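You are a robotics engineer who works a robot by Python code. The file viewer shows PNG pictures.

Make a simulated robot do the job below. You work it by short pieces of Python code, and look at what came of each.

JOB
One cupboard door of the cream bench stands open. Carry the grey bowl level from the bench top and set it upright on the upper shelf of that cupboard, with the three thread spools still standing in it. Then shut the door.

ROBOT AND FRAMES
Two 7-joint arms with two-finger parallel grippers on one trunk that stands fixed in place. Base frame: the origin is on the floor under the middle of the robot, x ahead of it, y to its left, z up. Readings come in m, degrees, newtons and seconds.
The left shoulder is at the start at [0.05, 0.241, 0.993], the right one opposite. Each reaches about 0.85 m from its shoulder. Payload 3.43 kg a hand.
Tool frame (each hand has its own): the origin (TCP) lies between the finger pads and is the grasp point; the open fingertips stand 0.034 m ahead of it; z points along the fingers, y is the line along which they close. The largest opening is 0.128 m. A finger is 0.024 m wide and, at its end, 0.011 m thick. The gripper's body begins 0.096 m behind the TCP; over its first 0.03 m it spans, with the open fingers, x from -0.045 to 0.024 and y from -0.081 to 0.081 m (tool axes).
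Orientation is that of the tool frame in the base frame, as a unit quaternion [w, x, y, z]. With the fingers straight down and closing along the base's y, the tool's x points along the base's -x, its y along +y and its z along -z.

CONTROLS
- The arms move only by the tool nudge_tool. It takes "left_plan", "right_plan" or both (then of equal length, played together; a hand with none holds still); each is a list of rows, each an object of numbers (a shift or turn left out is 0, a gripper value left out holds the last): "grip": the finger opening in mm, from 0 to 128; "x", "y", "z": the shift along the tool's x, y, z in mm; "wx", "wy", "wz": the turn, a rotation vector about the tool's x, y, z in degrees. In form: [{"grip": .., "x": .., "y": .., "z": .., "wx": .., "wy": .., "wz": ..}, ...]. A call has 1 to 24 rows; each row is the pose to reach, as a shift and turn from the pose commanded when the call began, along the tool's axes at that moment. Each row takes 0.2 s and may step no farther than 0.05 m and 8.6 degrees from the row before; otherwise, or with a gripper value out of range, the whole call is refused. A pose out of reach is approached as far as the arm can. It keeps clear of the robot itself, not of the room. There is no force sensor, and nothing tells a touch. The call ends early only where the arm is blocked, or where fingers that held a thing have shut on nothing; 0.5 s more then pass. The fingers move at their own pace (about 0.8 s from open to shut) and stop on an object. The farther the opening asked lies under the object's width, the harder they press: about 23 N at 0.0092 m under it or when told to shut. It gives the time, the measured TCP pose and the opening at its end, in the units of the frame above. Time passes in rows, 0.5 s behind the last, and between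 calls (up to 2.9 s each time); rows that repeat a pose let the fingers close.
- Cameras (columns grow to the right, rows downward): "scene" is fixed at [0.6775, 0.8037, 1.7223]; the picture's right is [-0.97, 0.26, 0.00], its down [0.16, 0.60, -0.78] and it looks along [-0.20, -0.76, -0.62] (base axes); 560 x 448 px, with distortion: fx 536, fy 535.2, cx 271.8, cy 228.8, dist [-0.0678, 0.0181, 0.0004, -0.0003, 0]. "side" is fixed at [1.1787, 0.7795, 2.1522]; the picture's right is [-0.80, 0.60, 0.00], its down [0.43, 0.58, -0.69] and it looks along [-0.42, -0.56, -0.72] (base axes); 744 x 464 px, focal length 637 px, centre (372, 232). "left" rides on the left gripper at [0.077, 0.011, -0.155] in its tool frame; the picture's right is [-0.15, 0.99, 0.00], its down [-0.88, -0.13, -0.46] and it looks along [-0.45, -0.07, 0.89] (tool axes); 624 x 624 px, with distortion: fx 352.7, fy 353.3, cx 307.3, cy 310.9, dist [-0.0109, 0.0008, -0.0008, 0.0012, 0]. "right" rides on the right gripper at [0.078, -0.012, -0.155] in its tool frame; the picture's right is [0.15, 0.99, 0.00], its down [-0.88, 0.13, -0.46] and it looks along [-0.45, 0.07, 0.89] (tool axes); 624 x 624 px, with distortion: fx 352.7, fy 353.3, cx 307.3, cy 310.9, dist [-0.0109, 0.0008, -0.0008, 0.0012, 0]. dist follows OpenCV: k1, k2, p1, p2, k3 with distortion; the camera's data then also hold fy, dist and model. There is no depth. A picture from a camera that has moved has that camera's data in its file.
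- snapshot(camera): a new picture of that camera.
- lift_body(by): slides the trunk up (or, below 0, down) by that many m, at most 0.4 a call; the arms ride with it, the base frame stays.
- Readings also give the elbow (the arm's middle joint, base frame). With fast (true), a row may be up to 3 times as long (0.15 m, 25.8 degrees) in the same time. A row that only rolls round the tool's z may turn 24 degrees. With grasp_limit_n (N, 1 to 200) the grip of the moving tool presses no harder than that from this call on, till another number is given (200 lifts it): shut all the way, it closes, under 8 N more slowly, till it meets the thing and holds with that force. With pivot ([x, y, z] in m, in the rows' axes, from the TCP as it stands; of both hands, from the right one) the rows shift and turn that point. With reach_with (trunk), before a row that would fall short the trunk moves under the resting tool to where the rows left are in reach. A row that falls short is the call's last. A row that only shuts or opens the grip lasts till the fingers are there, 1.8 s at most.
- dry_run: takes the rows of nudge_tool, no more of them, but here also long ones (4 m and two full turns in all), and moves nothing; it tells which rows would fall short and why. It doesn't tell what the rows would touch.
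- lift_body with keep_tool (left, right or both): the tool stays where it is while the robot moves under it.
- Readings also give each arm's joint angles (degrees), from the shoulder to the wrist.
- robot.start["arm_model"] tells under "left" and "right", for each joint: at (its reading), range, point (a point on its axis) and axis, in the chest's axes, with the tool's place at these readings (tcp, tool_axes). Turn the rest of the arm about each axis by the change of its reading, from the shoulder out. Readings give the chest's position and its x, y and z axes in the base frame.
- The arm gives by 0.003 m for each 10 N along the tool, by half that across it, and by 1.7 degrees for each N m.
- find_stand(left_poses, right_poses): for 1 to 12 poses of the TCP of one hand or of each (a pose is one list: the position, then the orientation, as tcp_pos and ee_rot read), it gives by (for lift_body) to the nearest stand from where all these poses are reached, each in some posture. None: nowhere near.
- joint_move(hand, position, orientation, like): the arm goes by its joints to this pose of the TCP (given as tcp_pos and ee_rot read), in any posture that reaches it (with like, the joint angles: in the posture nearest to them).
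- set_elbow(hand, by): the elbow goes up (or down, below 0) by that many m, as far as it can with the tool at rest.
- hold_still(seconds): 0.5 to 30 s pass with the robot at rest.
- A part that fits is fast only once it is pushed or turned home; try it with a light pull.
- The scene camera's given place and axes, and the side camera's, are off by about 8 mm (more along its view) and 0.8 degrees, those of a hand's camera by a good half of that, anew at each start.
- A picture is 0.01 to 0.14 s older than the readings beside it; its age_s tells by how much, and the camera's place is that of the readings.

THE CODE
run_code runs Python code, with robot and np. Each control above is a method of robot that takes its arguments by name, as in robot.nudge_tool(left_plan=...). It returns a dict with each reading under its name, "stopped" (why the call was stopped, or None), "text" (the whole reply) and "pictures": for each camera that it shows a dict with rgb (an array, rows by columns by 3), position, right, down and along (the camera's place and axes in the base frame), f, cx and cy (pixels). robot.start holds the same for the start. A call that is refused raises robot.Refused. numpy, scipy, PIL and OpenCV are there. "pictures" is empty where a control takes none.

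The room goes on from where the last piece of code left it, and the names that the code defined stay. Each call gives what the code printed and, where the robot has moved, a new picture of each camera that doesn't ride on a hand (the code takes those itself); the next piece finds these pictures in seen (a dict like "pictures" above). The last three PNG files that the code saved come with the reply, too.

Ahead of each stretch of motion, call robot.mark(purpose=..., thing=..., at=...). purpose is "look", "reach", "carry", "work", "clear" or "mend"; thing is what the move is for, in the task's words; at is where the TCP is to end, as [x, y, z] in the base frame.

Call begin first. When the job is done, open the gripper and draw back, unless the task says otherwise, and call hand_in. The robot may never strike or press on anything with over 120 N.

Request:
begin()

```text
The code runs in /workdir/runs/start0.
time_s: 0.0
left_tcp_pos: [0.3719, -0.0312, 1.1632]
left_ee_rot: [0.001, 0.0, 1.0, 0.0]
left_gripper_width: 0.1281
left_joint angles: [150.9, -9.1, -114.1, 41.8, 154.7, -115.2, 52.7]
left_elbow: [0.2028, 0.1734, 1.2497]
right_tcp_pos: [0.3437, -0.505, 1.1503]
right_ee_rot: [-0.001, 0.0, 1.0, 0.0]
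right_gripper_width: 0.128
right_joint angles: [144.5, 0.5, 92.3, 56.4, 39.9, 115.2, 112.3]
right_elbow: [0.2317, -0.2632, 1.2441]
trunk travel left (down, up): [-0.164, 0.237]
chest position: [0.0006, -0.0006, 0.9936]
chest axes: [[1.0, 0.0002, 0.0], [-0.0002, 1.0, 0.0], [0.0, 0.0, 1.0]]
at 0 s; pictures: scene, side
```

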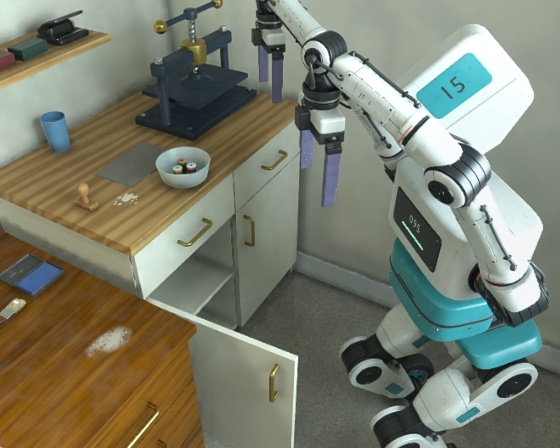

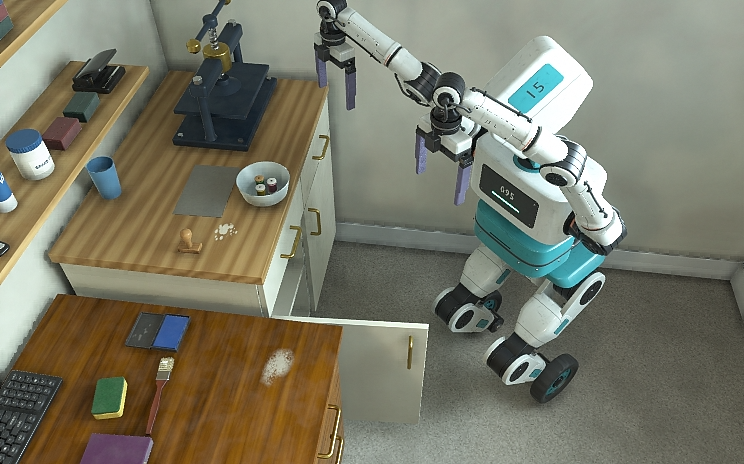

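```python
import cv2, json
from PIL import Image
print(robot.start.keys())
print(robot.start['arm_model'])
P={}
for c in ['scene','side','left','right']:
    r=robot.snapshot(camera=c)
    p=r['pictures'][c]; P[c]=p
    print(c,{k:v for k,v in p.items() if k!='rgb'})
def save(p,name,s=2,box=None):
    im=Image.fromarray(p['rgb'] if isinstance(p,dict) else p)
    if box: im=im.crop(box)
    im=im.resize((int(im.width*s),int(im.height*s)),Image.LANCZOS); im.save(name)
save(P['left'],'left.png',1.5);save(P['right'],'right.png',1.5);save(P['scene'],'scene.png',2.5)
```

```text
dict_keys(['stopped', 'text', 'time_s', 'left_tcp_pos', 'left_ee_rot', 'left_gripper_width', 'left_joint angles', 'left_elbow', 'right_tcp_pos', 'right_ee_rot', 'right_gripper_width', 'right_joint angles', 'right_elbow', 'trunk travel left (down, up)', 'chest position', 'chest axes', 'pictures', 'arm_model'])
{'left': {'at': [150.95, -9.1, -114.14, 41.78, 154.69, -115.17, 52.66], 'range': [[-66.0, 170.0], [-23.0, 147.0], [-147.0, 147.0], [2.0, 144.0], [-164.0, 164.0], [-115.0, 115.0], [-172.0, 172.0]], 'point': [[0.05, 0.1768, 0.0], [0.05, 0.2412, 0.0], [0.0946, 0.2264, 0.0803], [0.2044, 0.1741, 0.2611], [0.2592, 0.1165, 0.3185], [0.3712, -0.0301, 0.4056], [0.3713, -0.0302, 0.3506]], 'axis': [[0.0, -1.0, 0.0], [-0.8742, 0.0, 0.4856], [-0.4795, 0.1582, -0.8632], [0.8291, 0.4039, -0.3865], [-0.5491, 0.7183, -0.4272], [-0.7945, -0.6073, 0.0], [-0.0013, 0.0017, 1.0]], 'slides': [False, False, False, False, False, False, False], 'tcp': [0.3715, -0.0305, 0.1696], 'tool_axes': [[-1.0, -0.001, -0.0013], [-0.001, 1.0, -0.0017], [0.0013, -0.0017, -1.0]]}, 'right': {'at': [144.46, 0.48, 92.25, 56.41, 39.9, 115.16, 112.33], 'range': [[-66.0, 170.0], [-23.0, 147.0], [-147.0, 147.0], [2.0, 144.0], [-164.0, 164.0],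 [-115.0, 115.0], [-172.0, 172.0]], 'point': [[0.05, -0.1767, 0.0], [0.05, -0.2411, 0.0], [0.1041, -0.2419, 0.0757], [0.2307, -0.2637, 0.2517], [0.2731, -0.3332, 0.3064], [0.3433, -0.5039, 0.3932], [0.3433, -0.5039, 0.3382]], 'axis': [[0.0, -1.0, 0.0], [0.8137, 0.0, -0.5812], [0.5812, -0.0084, 0.8137], [0.8133, 0.0393, -0.5805], [0.3441, -0.837, 0.4255], [0.9249, 0.3803, -0.0001], [0.0001, -0.0004, -1.0]], 'slides': [False, False, False, False, False, False, False], 'tcp': [0.3434, -0.504, 0.1572], 'tool_axes': [[-1.0, -0.0004, -0.0001], [-0.0004, 1.0, -0.0004], [0.0001, -0.0004, -1.0]]}}
scene {'position': array([0.6775, 0.8037, 1.7223]), 'right': array([-0.9663,  0.2576,  0.    ]), 'down': array([ 0.1599,  0.6   , -0.7839]), 'along': array([-0.2019, -0.7574, -0.6209]), 'f': 536.0, 'cx': 271.8, 'cy': 228.8, 'fy': 535.2, 'dist': array([-0.0678,  0.0181,  0.0004, -0.0003,  0.    ]), 'model': 'radial', 'age_s': 0.025}
side {'position': array([1.1787, 0.7795, 2.1522]), 'right': array([-0.8,  0.6,  0. ]), 'down': array([ 0.4316,  0.5755, -0.6946]), 'along': array([-0.4168, -0.5557, -0.7194]), 'f': 637.4, 'cx': 372.0, 'cy': 232.0, 'age_s': 0.033}
left {'position': array([ 0.2926, -0.0194,  1.3178]), 'right': array([ 0.1453,  0.9894, -0.0018]), 'down': array([ 0.88  , -0.1284,  0.4572]), 'along': array([ 0.4522, -0.068 , -0.8893]), 'f': 352.7, 'cx': 307.3, 'cy': 310.9, 'fy': 353.3, 'dist': array([-0.0109,  0.0008, -0.0008,  0.0012,  0.    ]), 'model': 'radial', 'age_s': 0.019}
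right {'position': array([ 0.2657, -0.5153,  1.3053]), 'right': array([-0.1469,  0.9891, -0.    ]), 'down': array([0.8807, 0.1307, 0.4553]), 'along': array([ 0.4503,  0.0668, -0.8903]), 'f': 352.7, 'cx': 307.3, 'cy': 310.9, 'fy': 353.3, 'dist': array([-0.0109,  0.0008, -0.0008,  0.0012,  0.    ]), 'model': 'radial', 'age_s': 0.042}
at 0 s; pictures: left.png, right.png, scene.png
```

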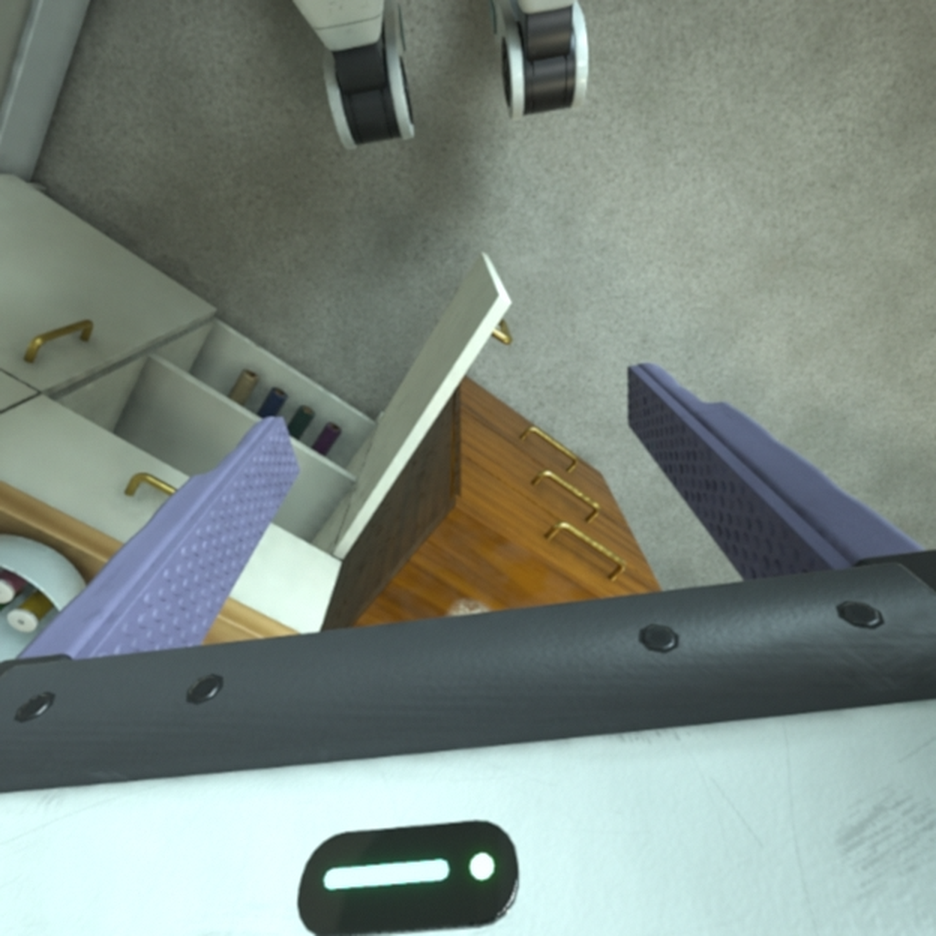

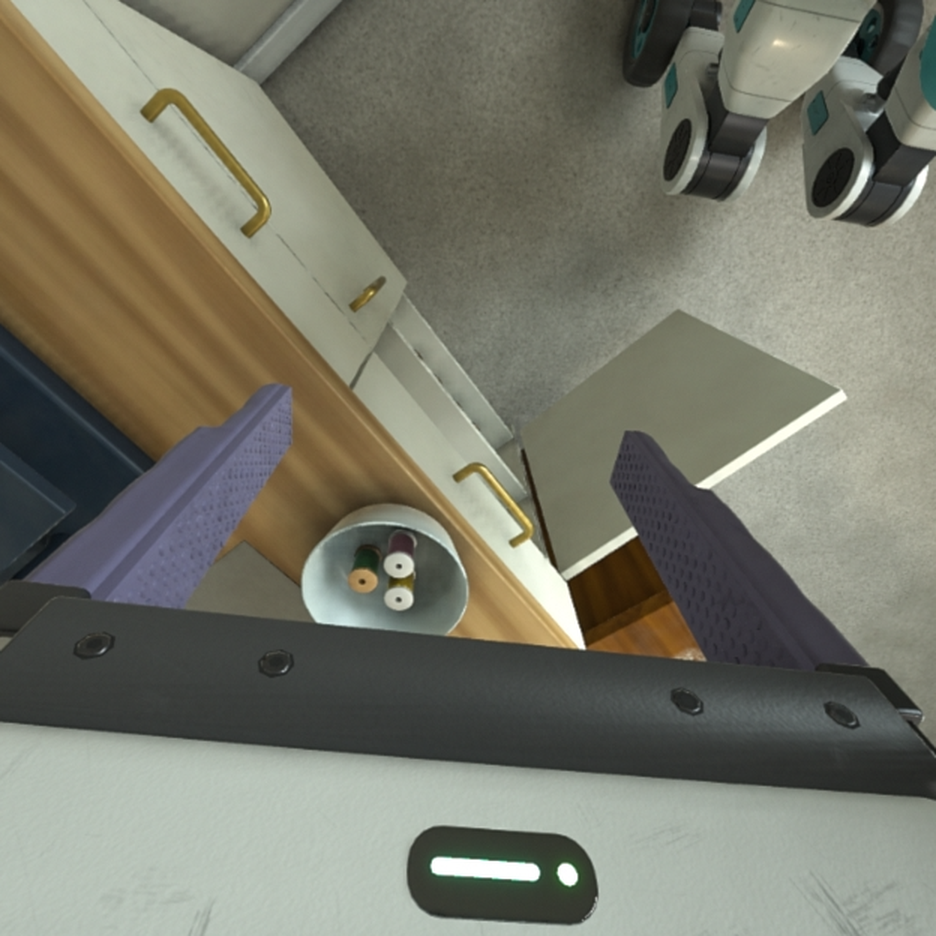

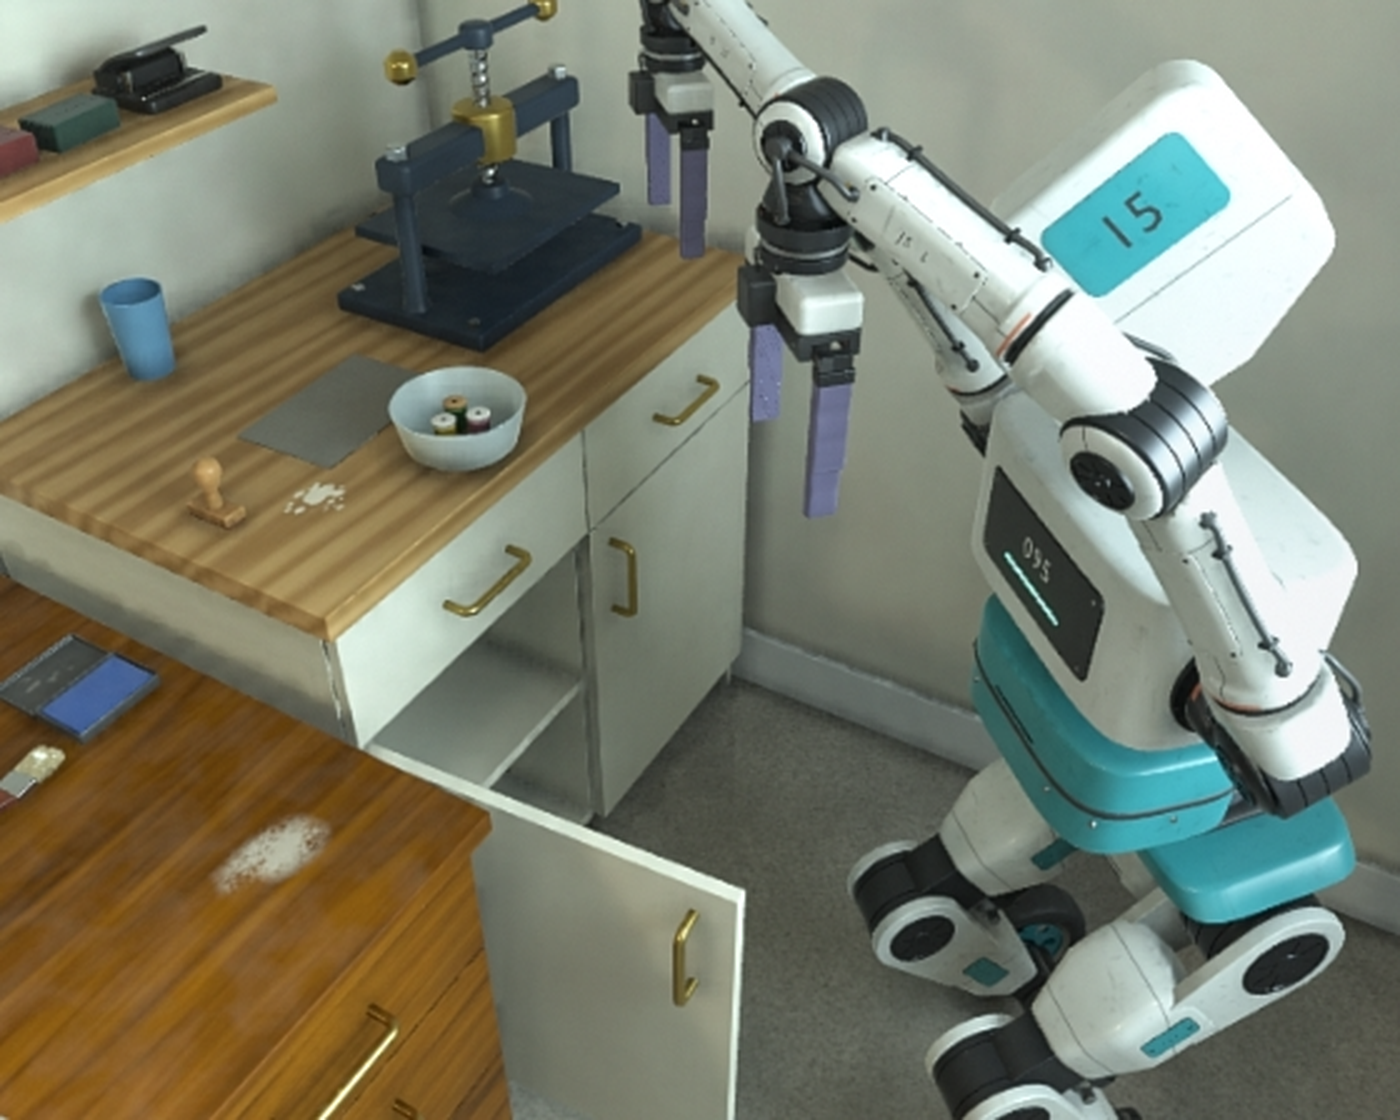

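```python
from PIL import ImageDraw
def KD(p):
    K=np.array([[p['f'],0,p['cx']],[0,p.get('fy',p['f']),p['cy']],[0,0,1.]])
    return K,np.array(p.get('dist',np.zeros(5)),float)
def Rm(p): return np.array([p['right'],p['down'],p['along']],float)
def ray(p,uv):
    K,D=KD(p)
    n=cv2.undistortPoints(np.array([[uv]],float),K,D)[0,0]
    d=Rm(p).T@np.array([n[0],n[1],1]); return np.array(p['position'],float),d/np.linalg.norm(d)
def proj(p,X):
    K,D=KD(p); X=np.atleast_2d(np.array(X,float))
    c=(X-p['position'])@Rm(p).T
    return cv2.projectPoints(c,np.zeros(3),np.zeros(3),K,D)[0][:,0]
def tri(obs):
    A=np.zeros((3,3));b=np.zeros(3)
    for p,uv in obs:
        o,d=ray(p,uv);M=np.eye(3)-np.outer(d,d);A+=M;b+=M@o
    X=np.linalg.solve(A,b)
    return X,[np.round(proj(p,X)[0]-uv,1) for p,uv in obs]
def onz(p,uv,z):
    o,d=ray(p,uv);return o+d*(z-o[2])/d[2]
def crop(p,name,box,s=6,step=20,pts=None):
    im=Image.fromarray(p['rgb']).crop(box); im=im.resize((im.width*s,im.height*s),Image.BICUBIC)
    d=ImageDraw.Draw(im)
    for u in range((box[0]//step+1)*step,box[2],step):
        x=(u-box[0]+.5)*s; d.line([(x,0),(x,10)],fill='red'); d.text((x+2,10),str(u),fill='red')
        for v in range((box[1]//step+1)*step,box[3],step):
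            y=(v-box[1]+.5)*s; d.line([(x-2,y),(x+2,y)],fill='red');d.line([(x,y-2),(x,y+2)],fill='red')
    for v in range((box[1]//step+1)*step,box[3],step):
        y=(v-box[1]+.5)*s; d.line([(0,y),(10,y)],fill='red'); d.text((12,y-5),str(v),fill='red')
    if pts is not None:
        for u,v in pts:
            x=(u-box[0]+.5)*s;y=(v-box[1]+.5)*s; d.ellipse([x-1.5,y-1.5,x+1.5,y+1.5],fill='lime')
    im.save(name)
crop(P['scene'],'a.png',(120,130,320,340),6)
crop(P['side'],'b.png',(220,140,440,360),6)
crop(P['right'],'c.png',(190,170,410,440),5)
```

```text
at 0 s; pictures: a.png, b.png, c.png
```

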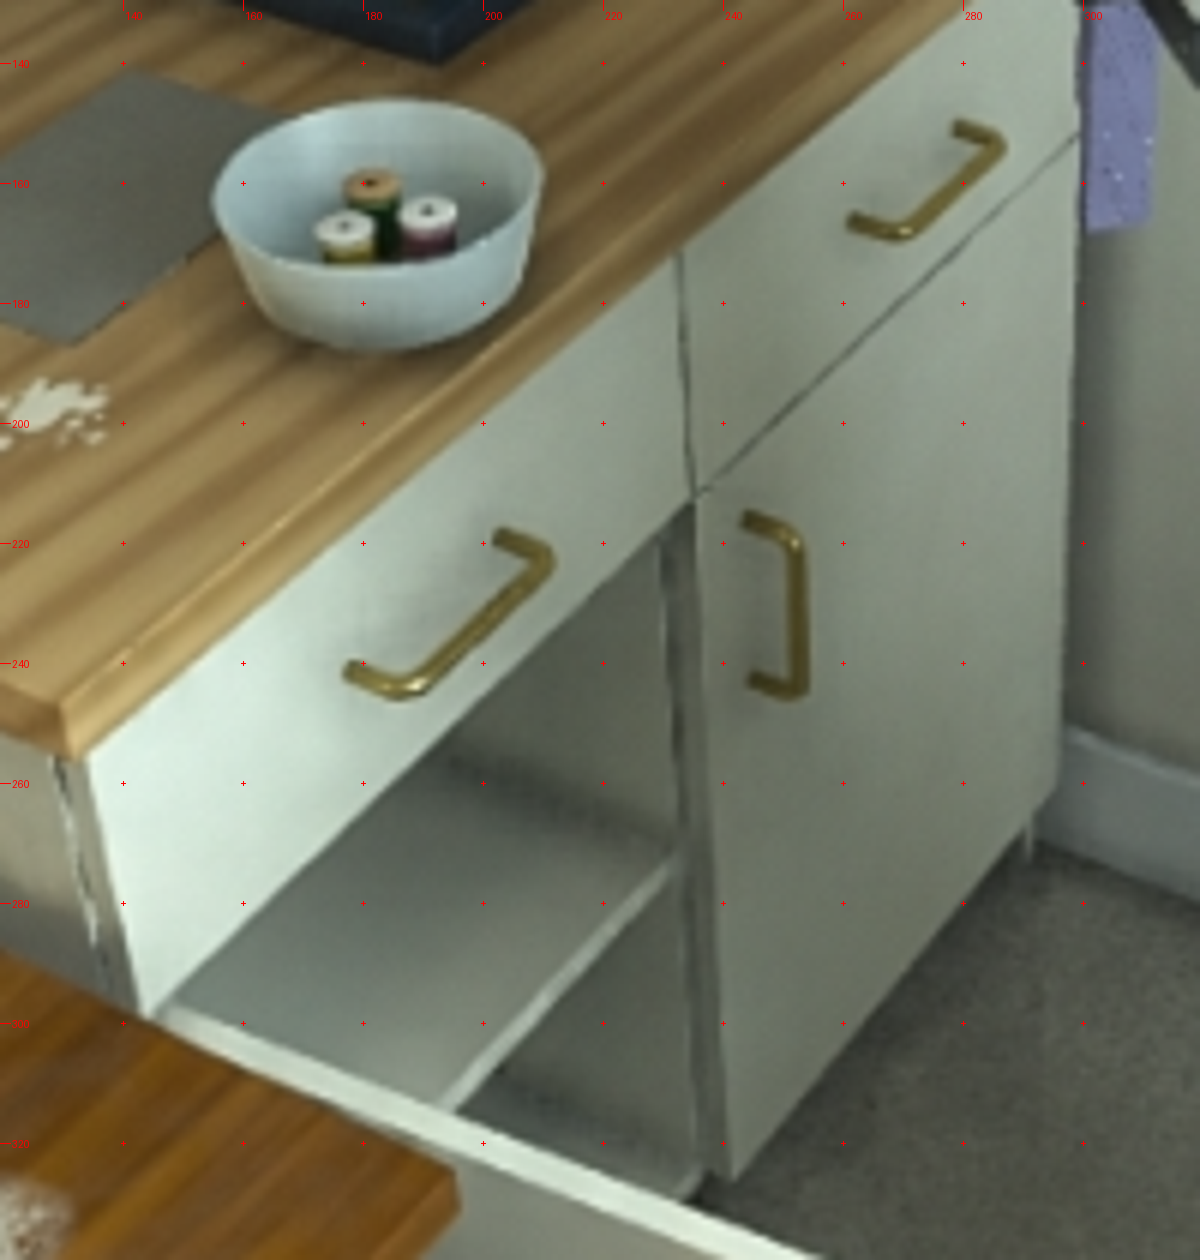

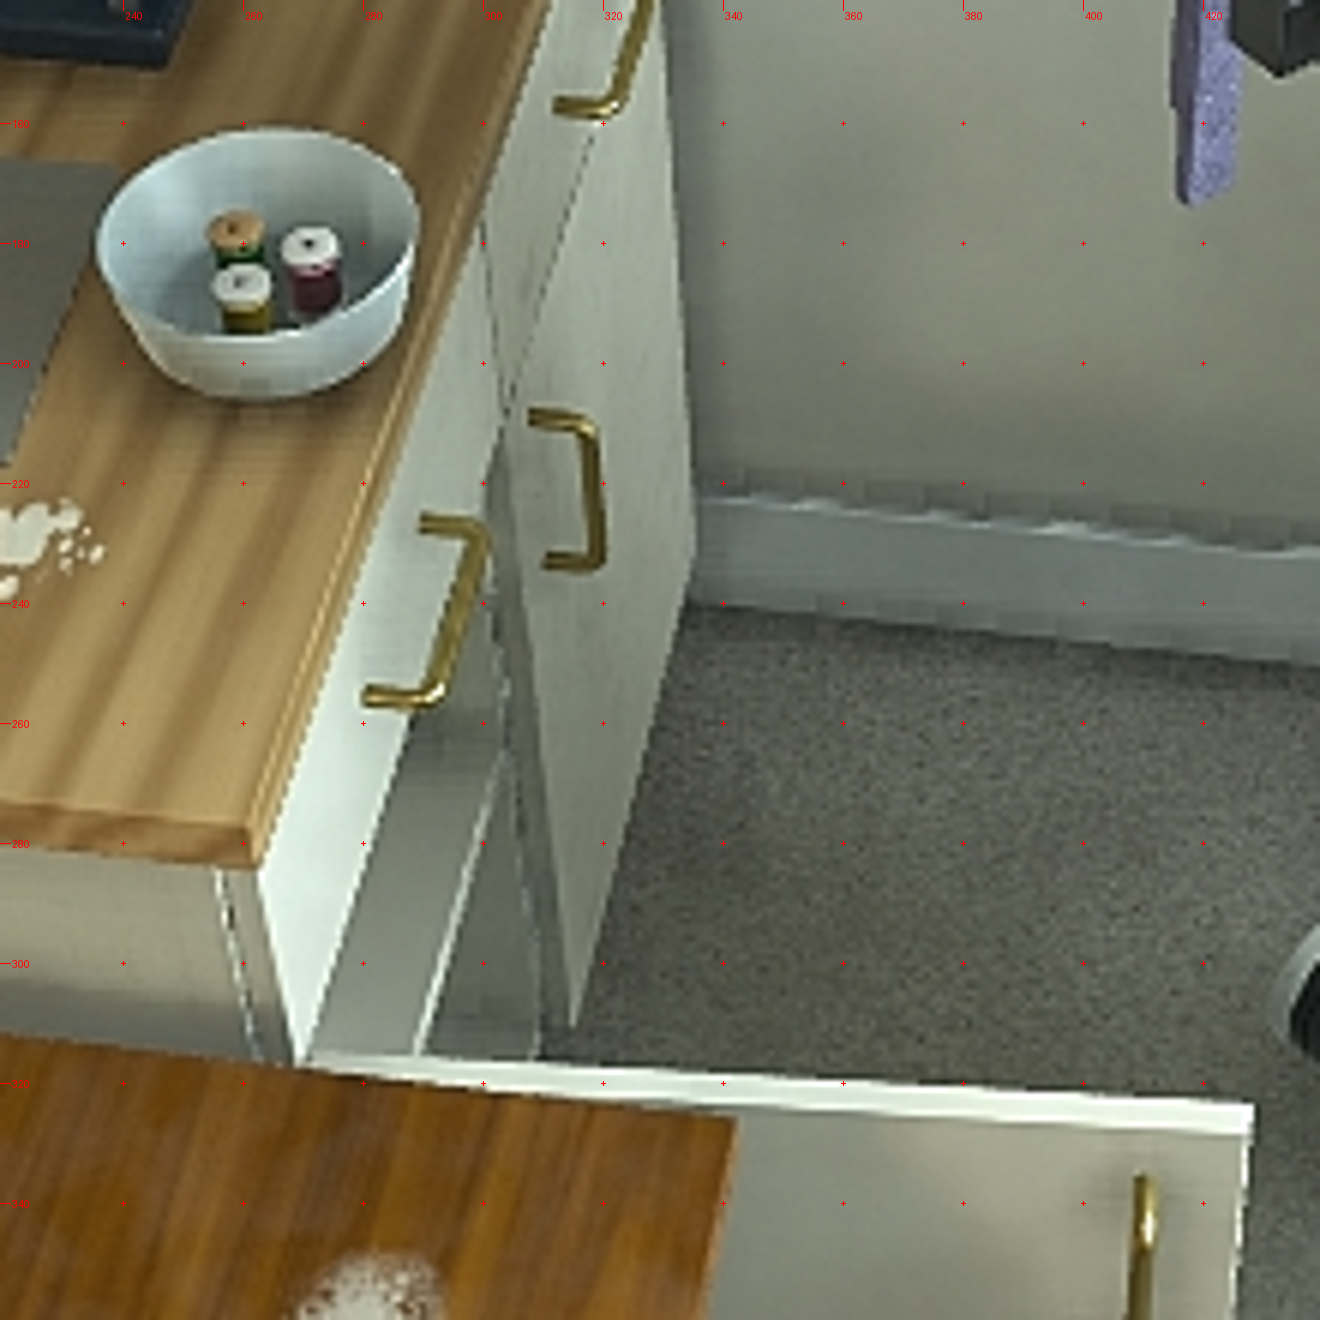

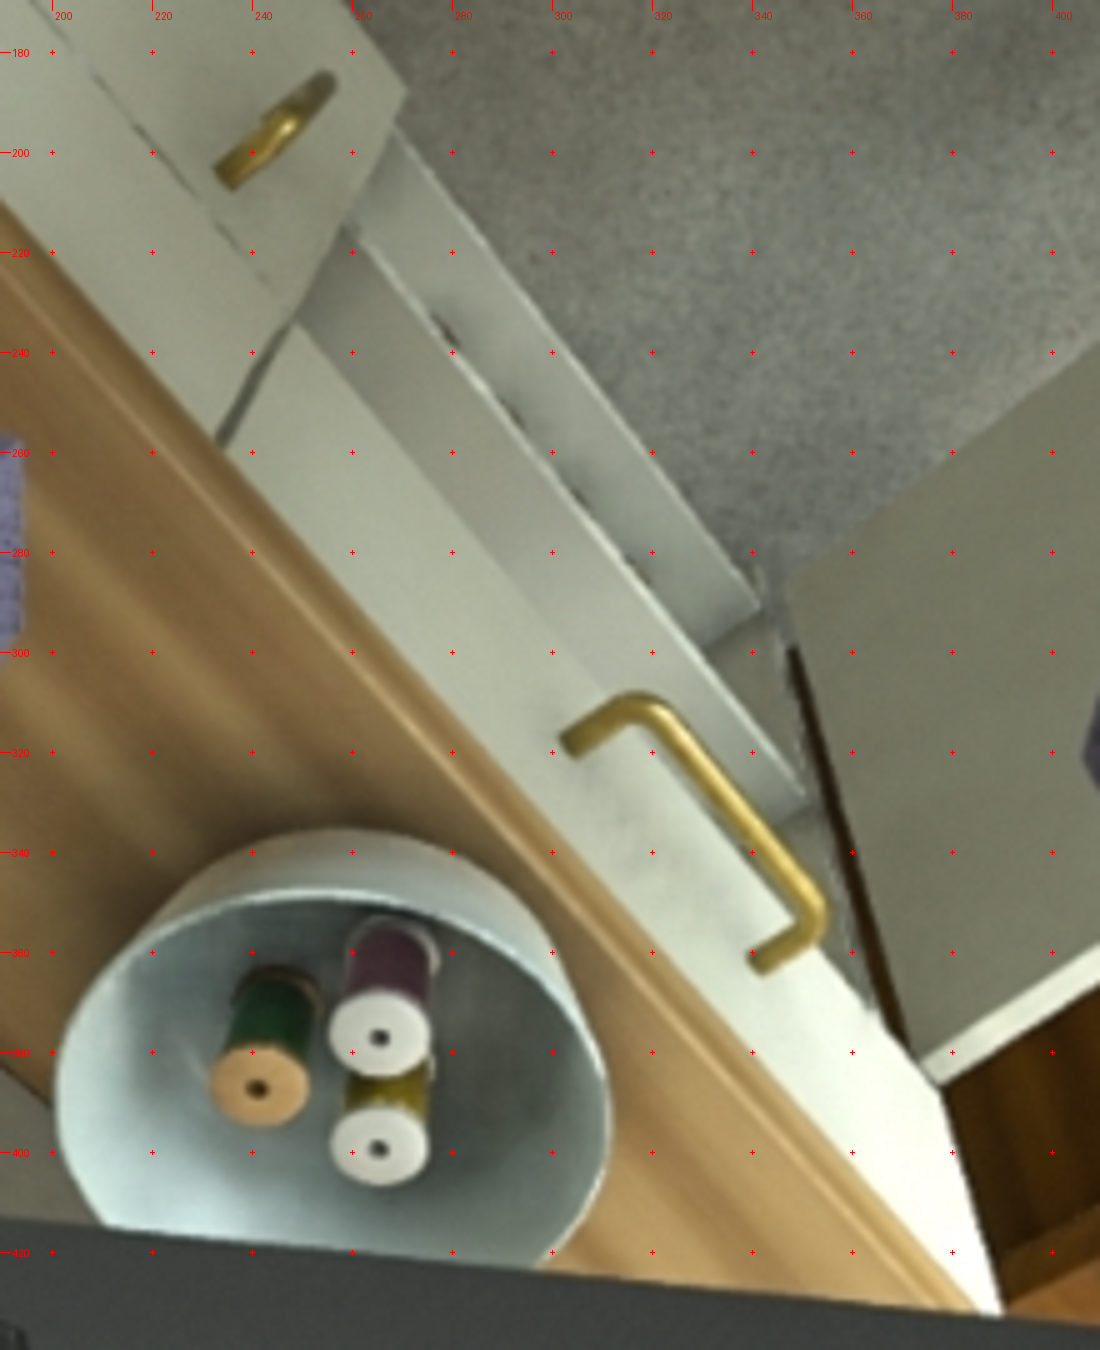

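```python
crop(P['left'],'a.png',(0,190,200,450),5)
crop(P['left'],'b.png',(160,150,400,430),5)
crop(P['scene'],'c.png',(130,280,320,448),6)
```

```text
at 0 s; pictures: a.png, b.png, c.png
```

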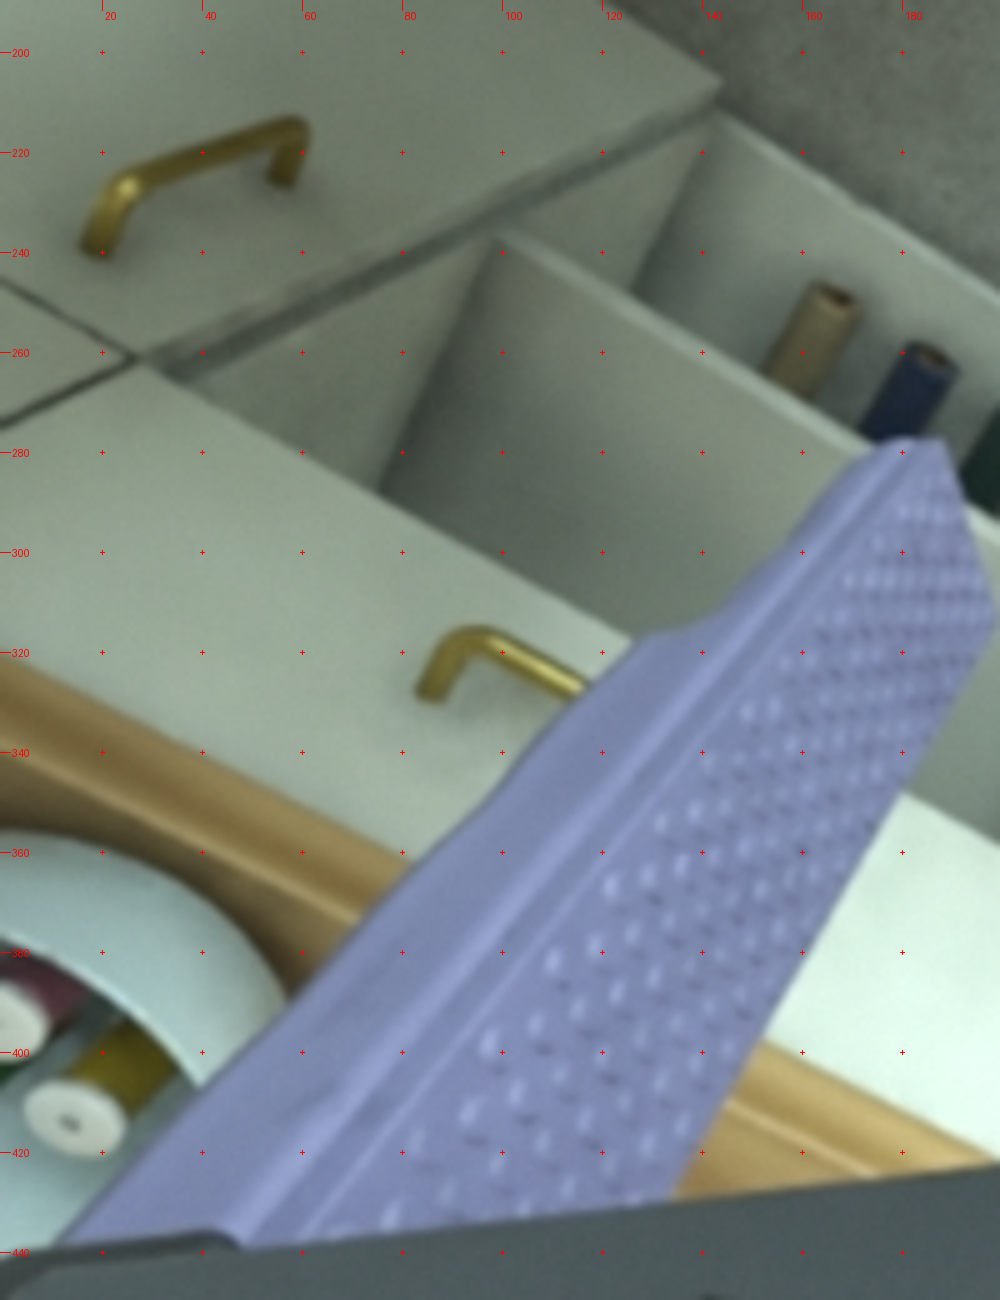

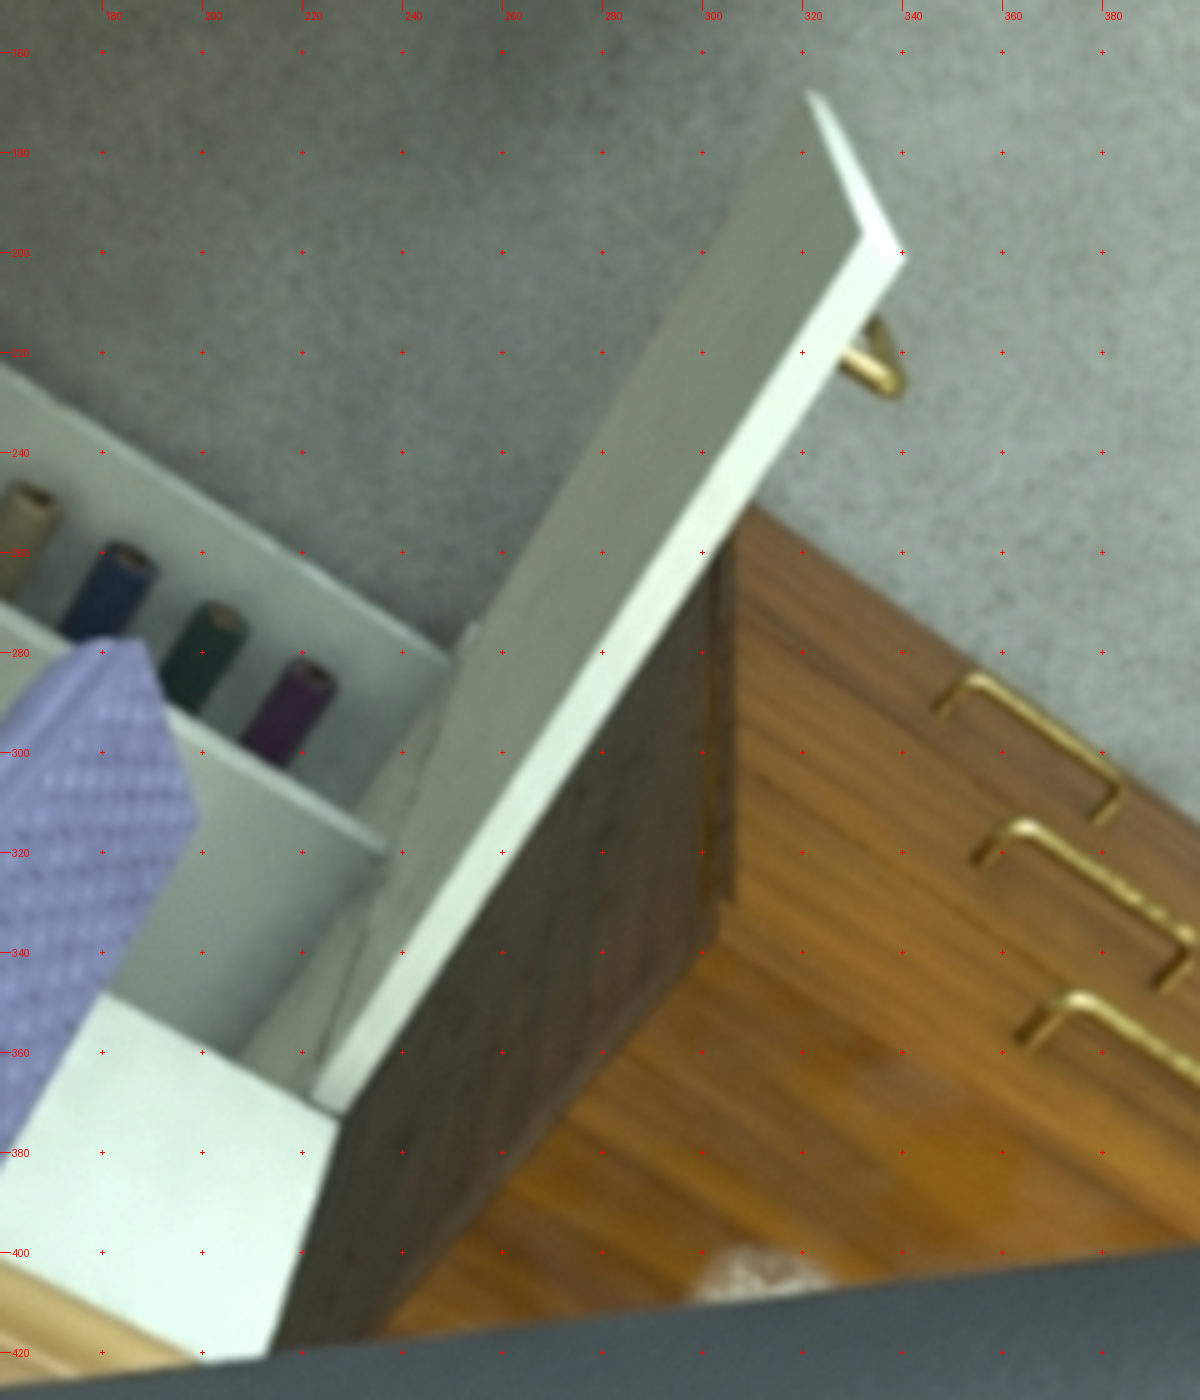

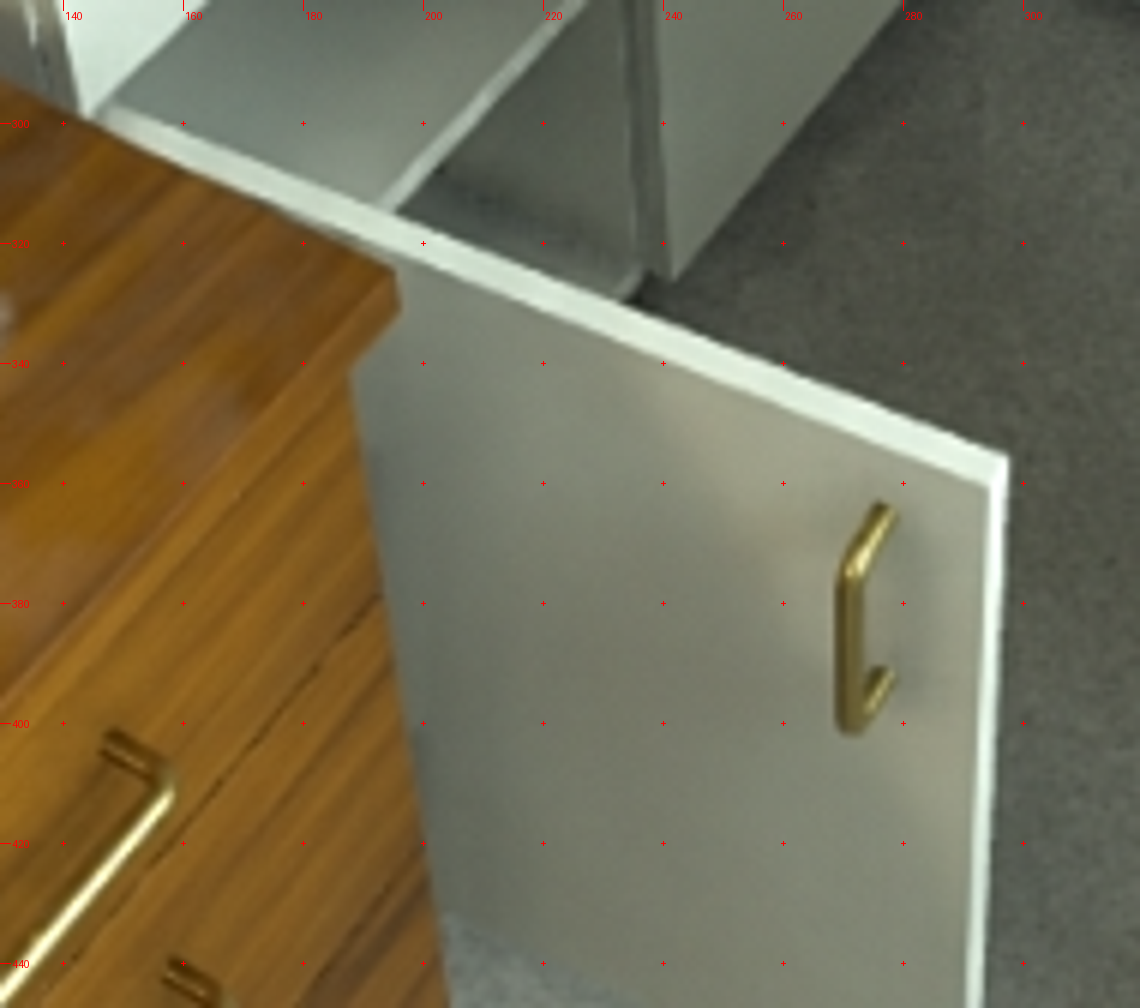

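```python
crop(P['right'],'a.png',(400,180,600,380),5)
crop(P['right'],'b.png',(60,30,290,230),5)
crop(P['side'],'c.png',(300,290,460,440),6)
```

```text
at 0 s; pictures: a.png, b.png, c.png
```

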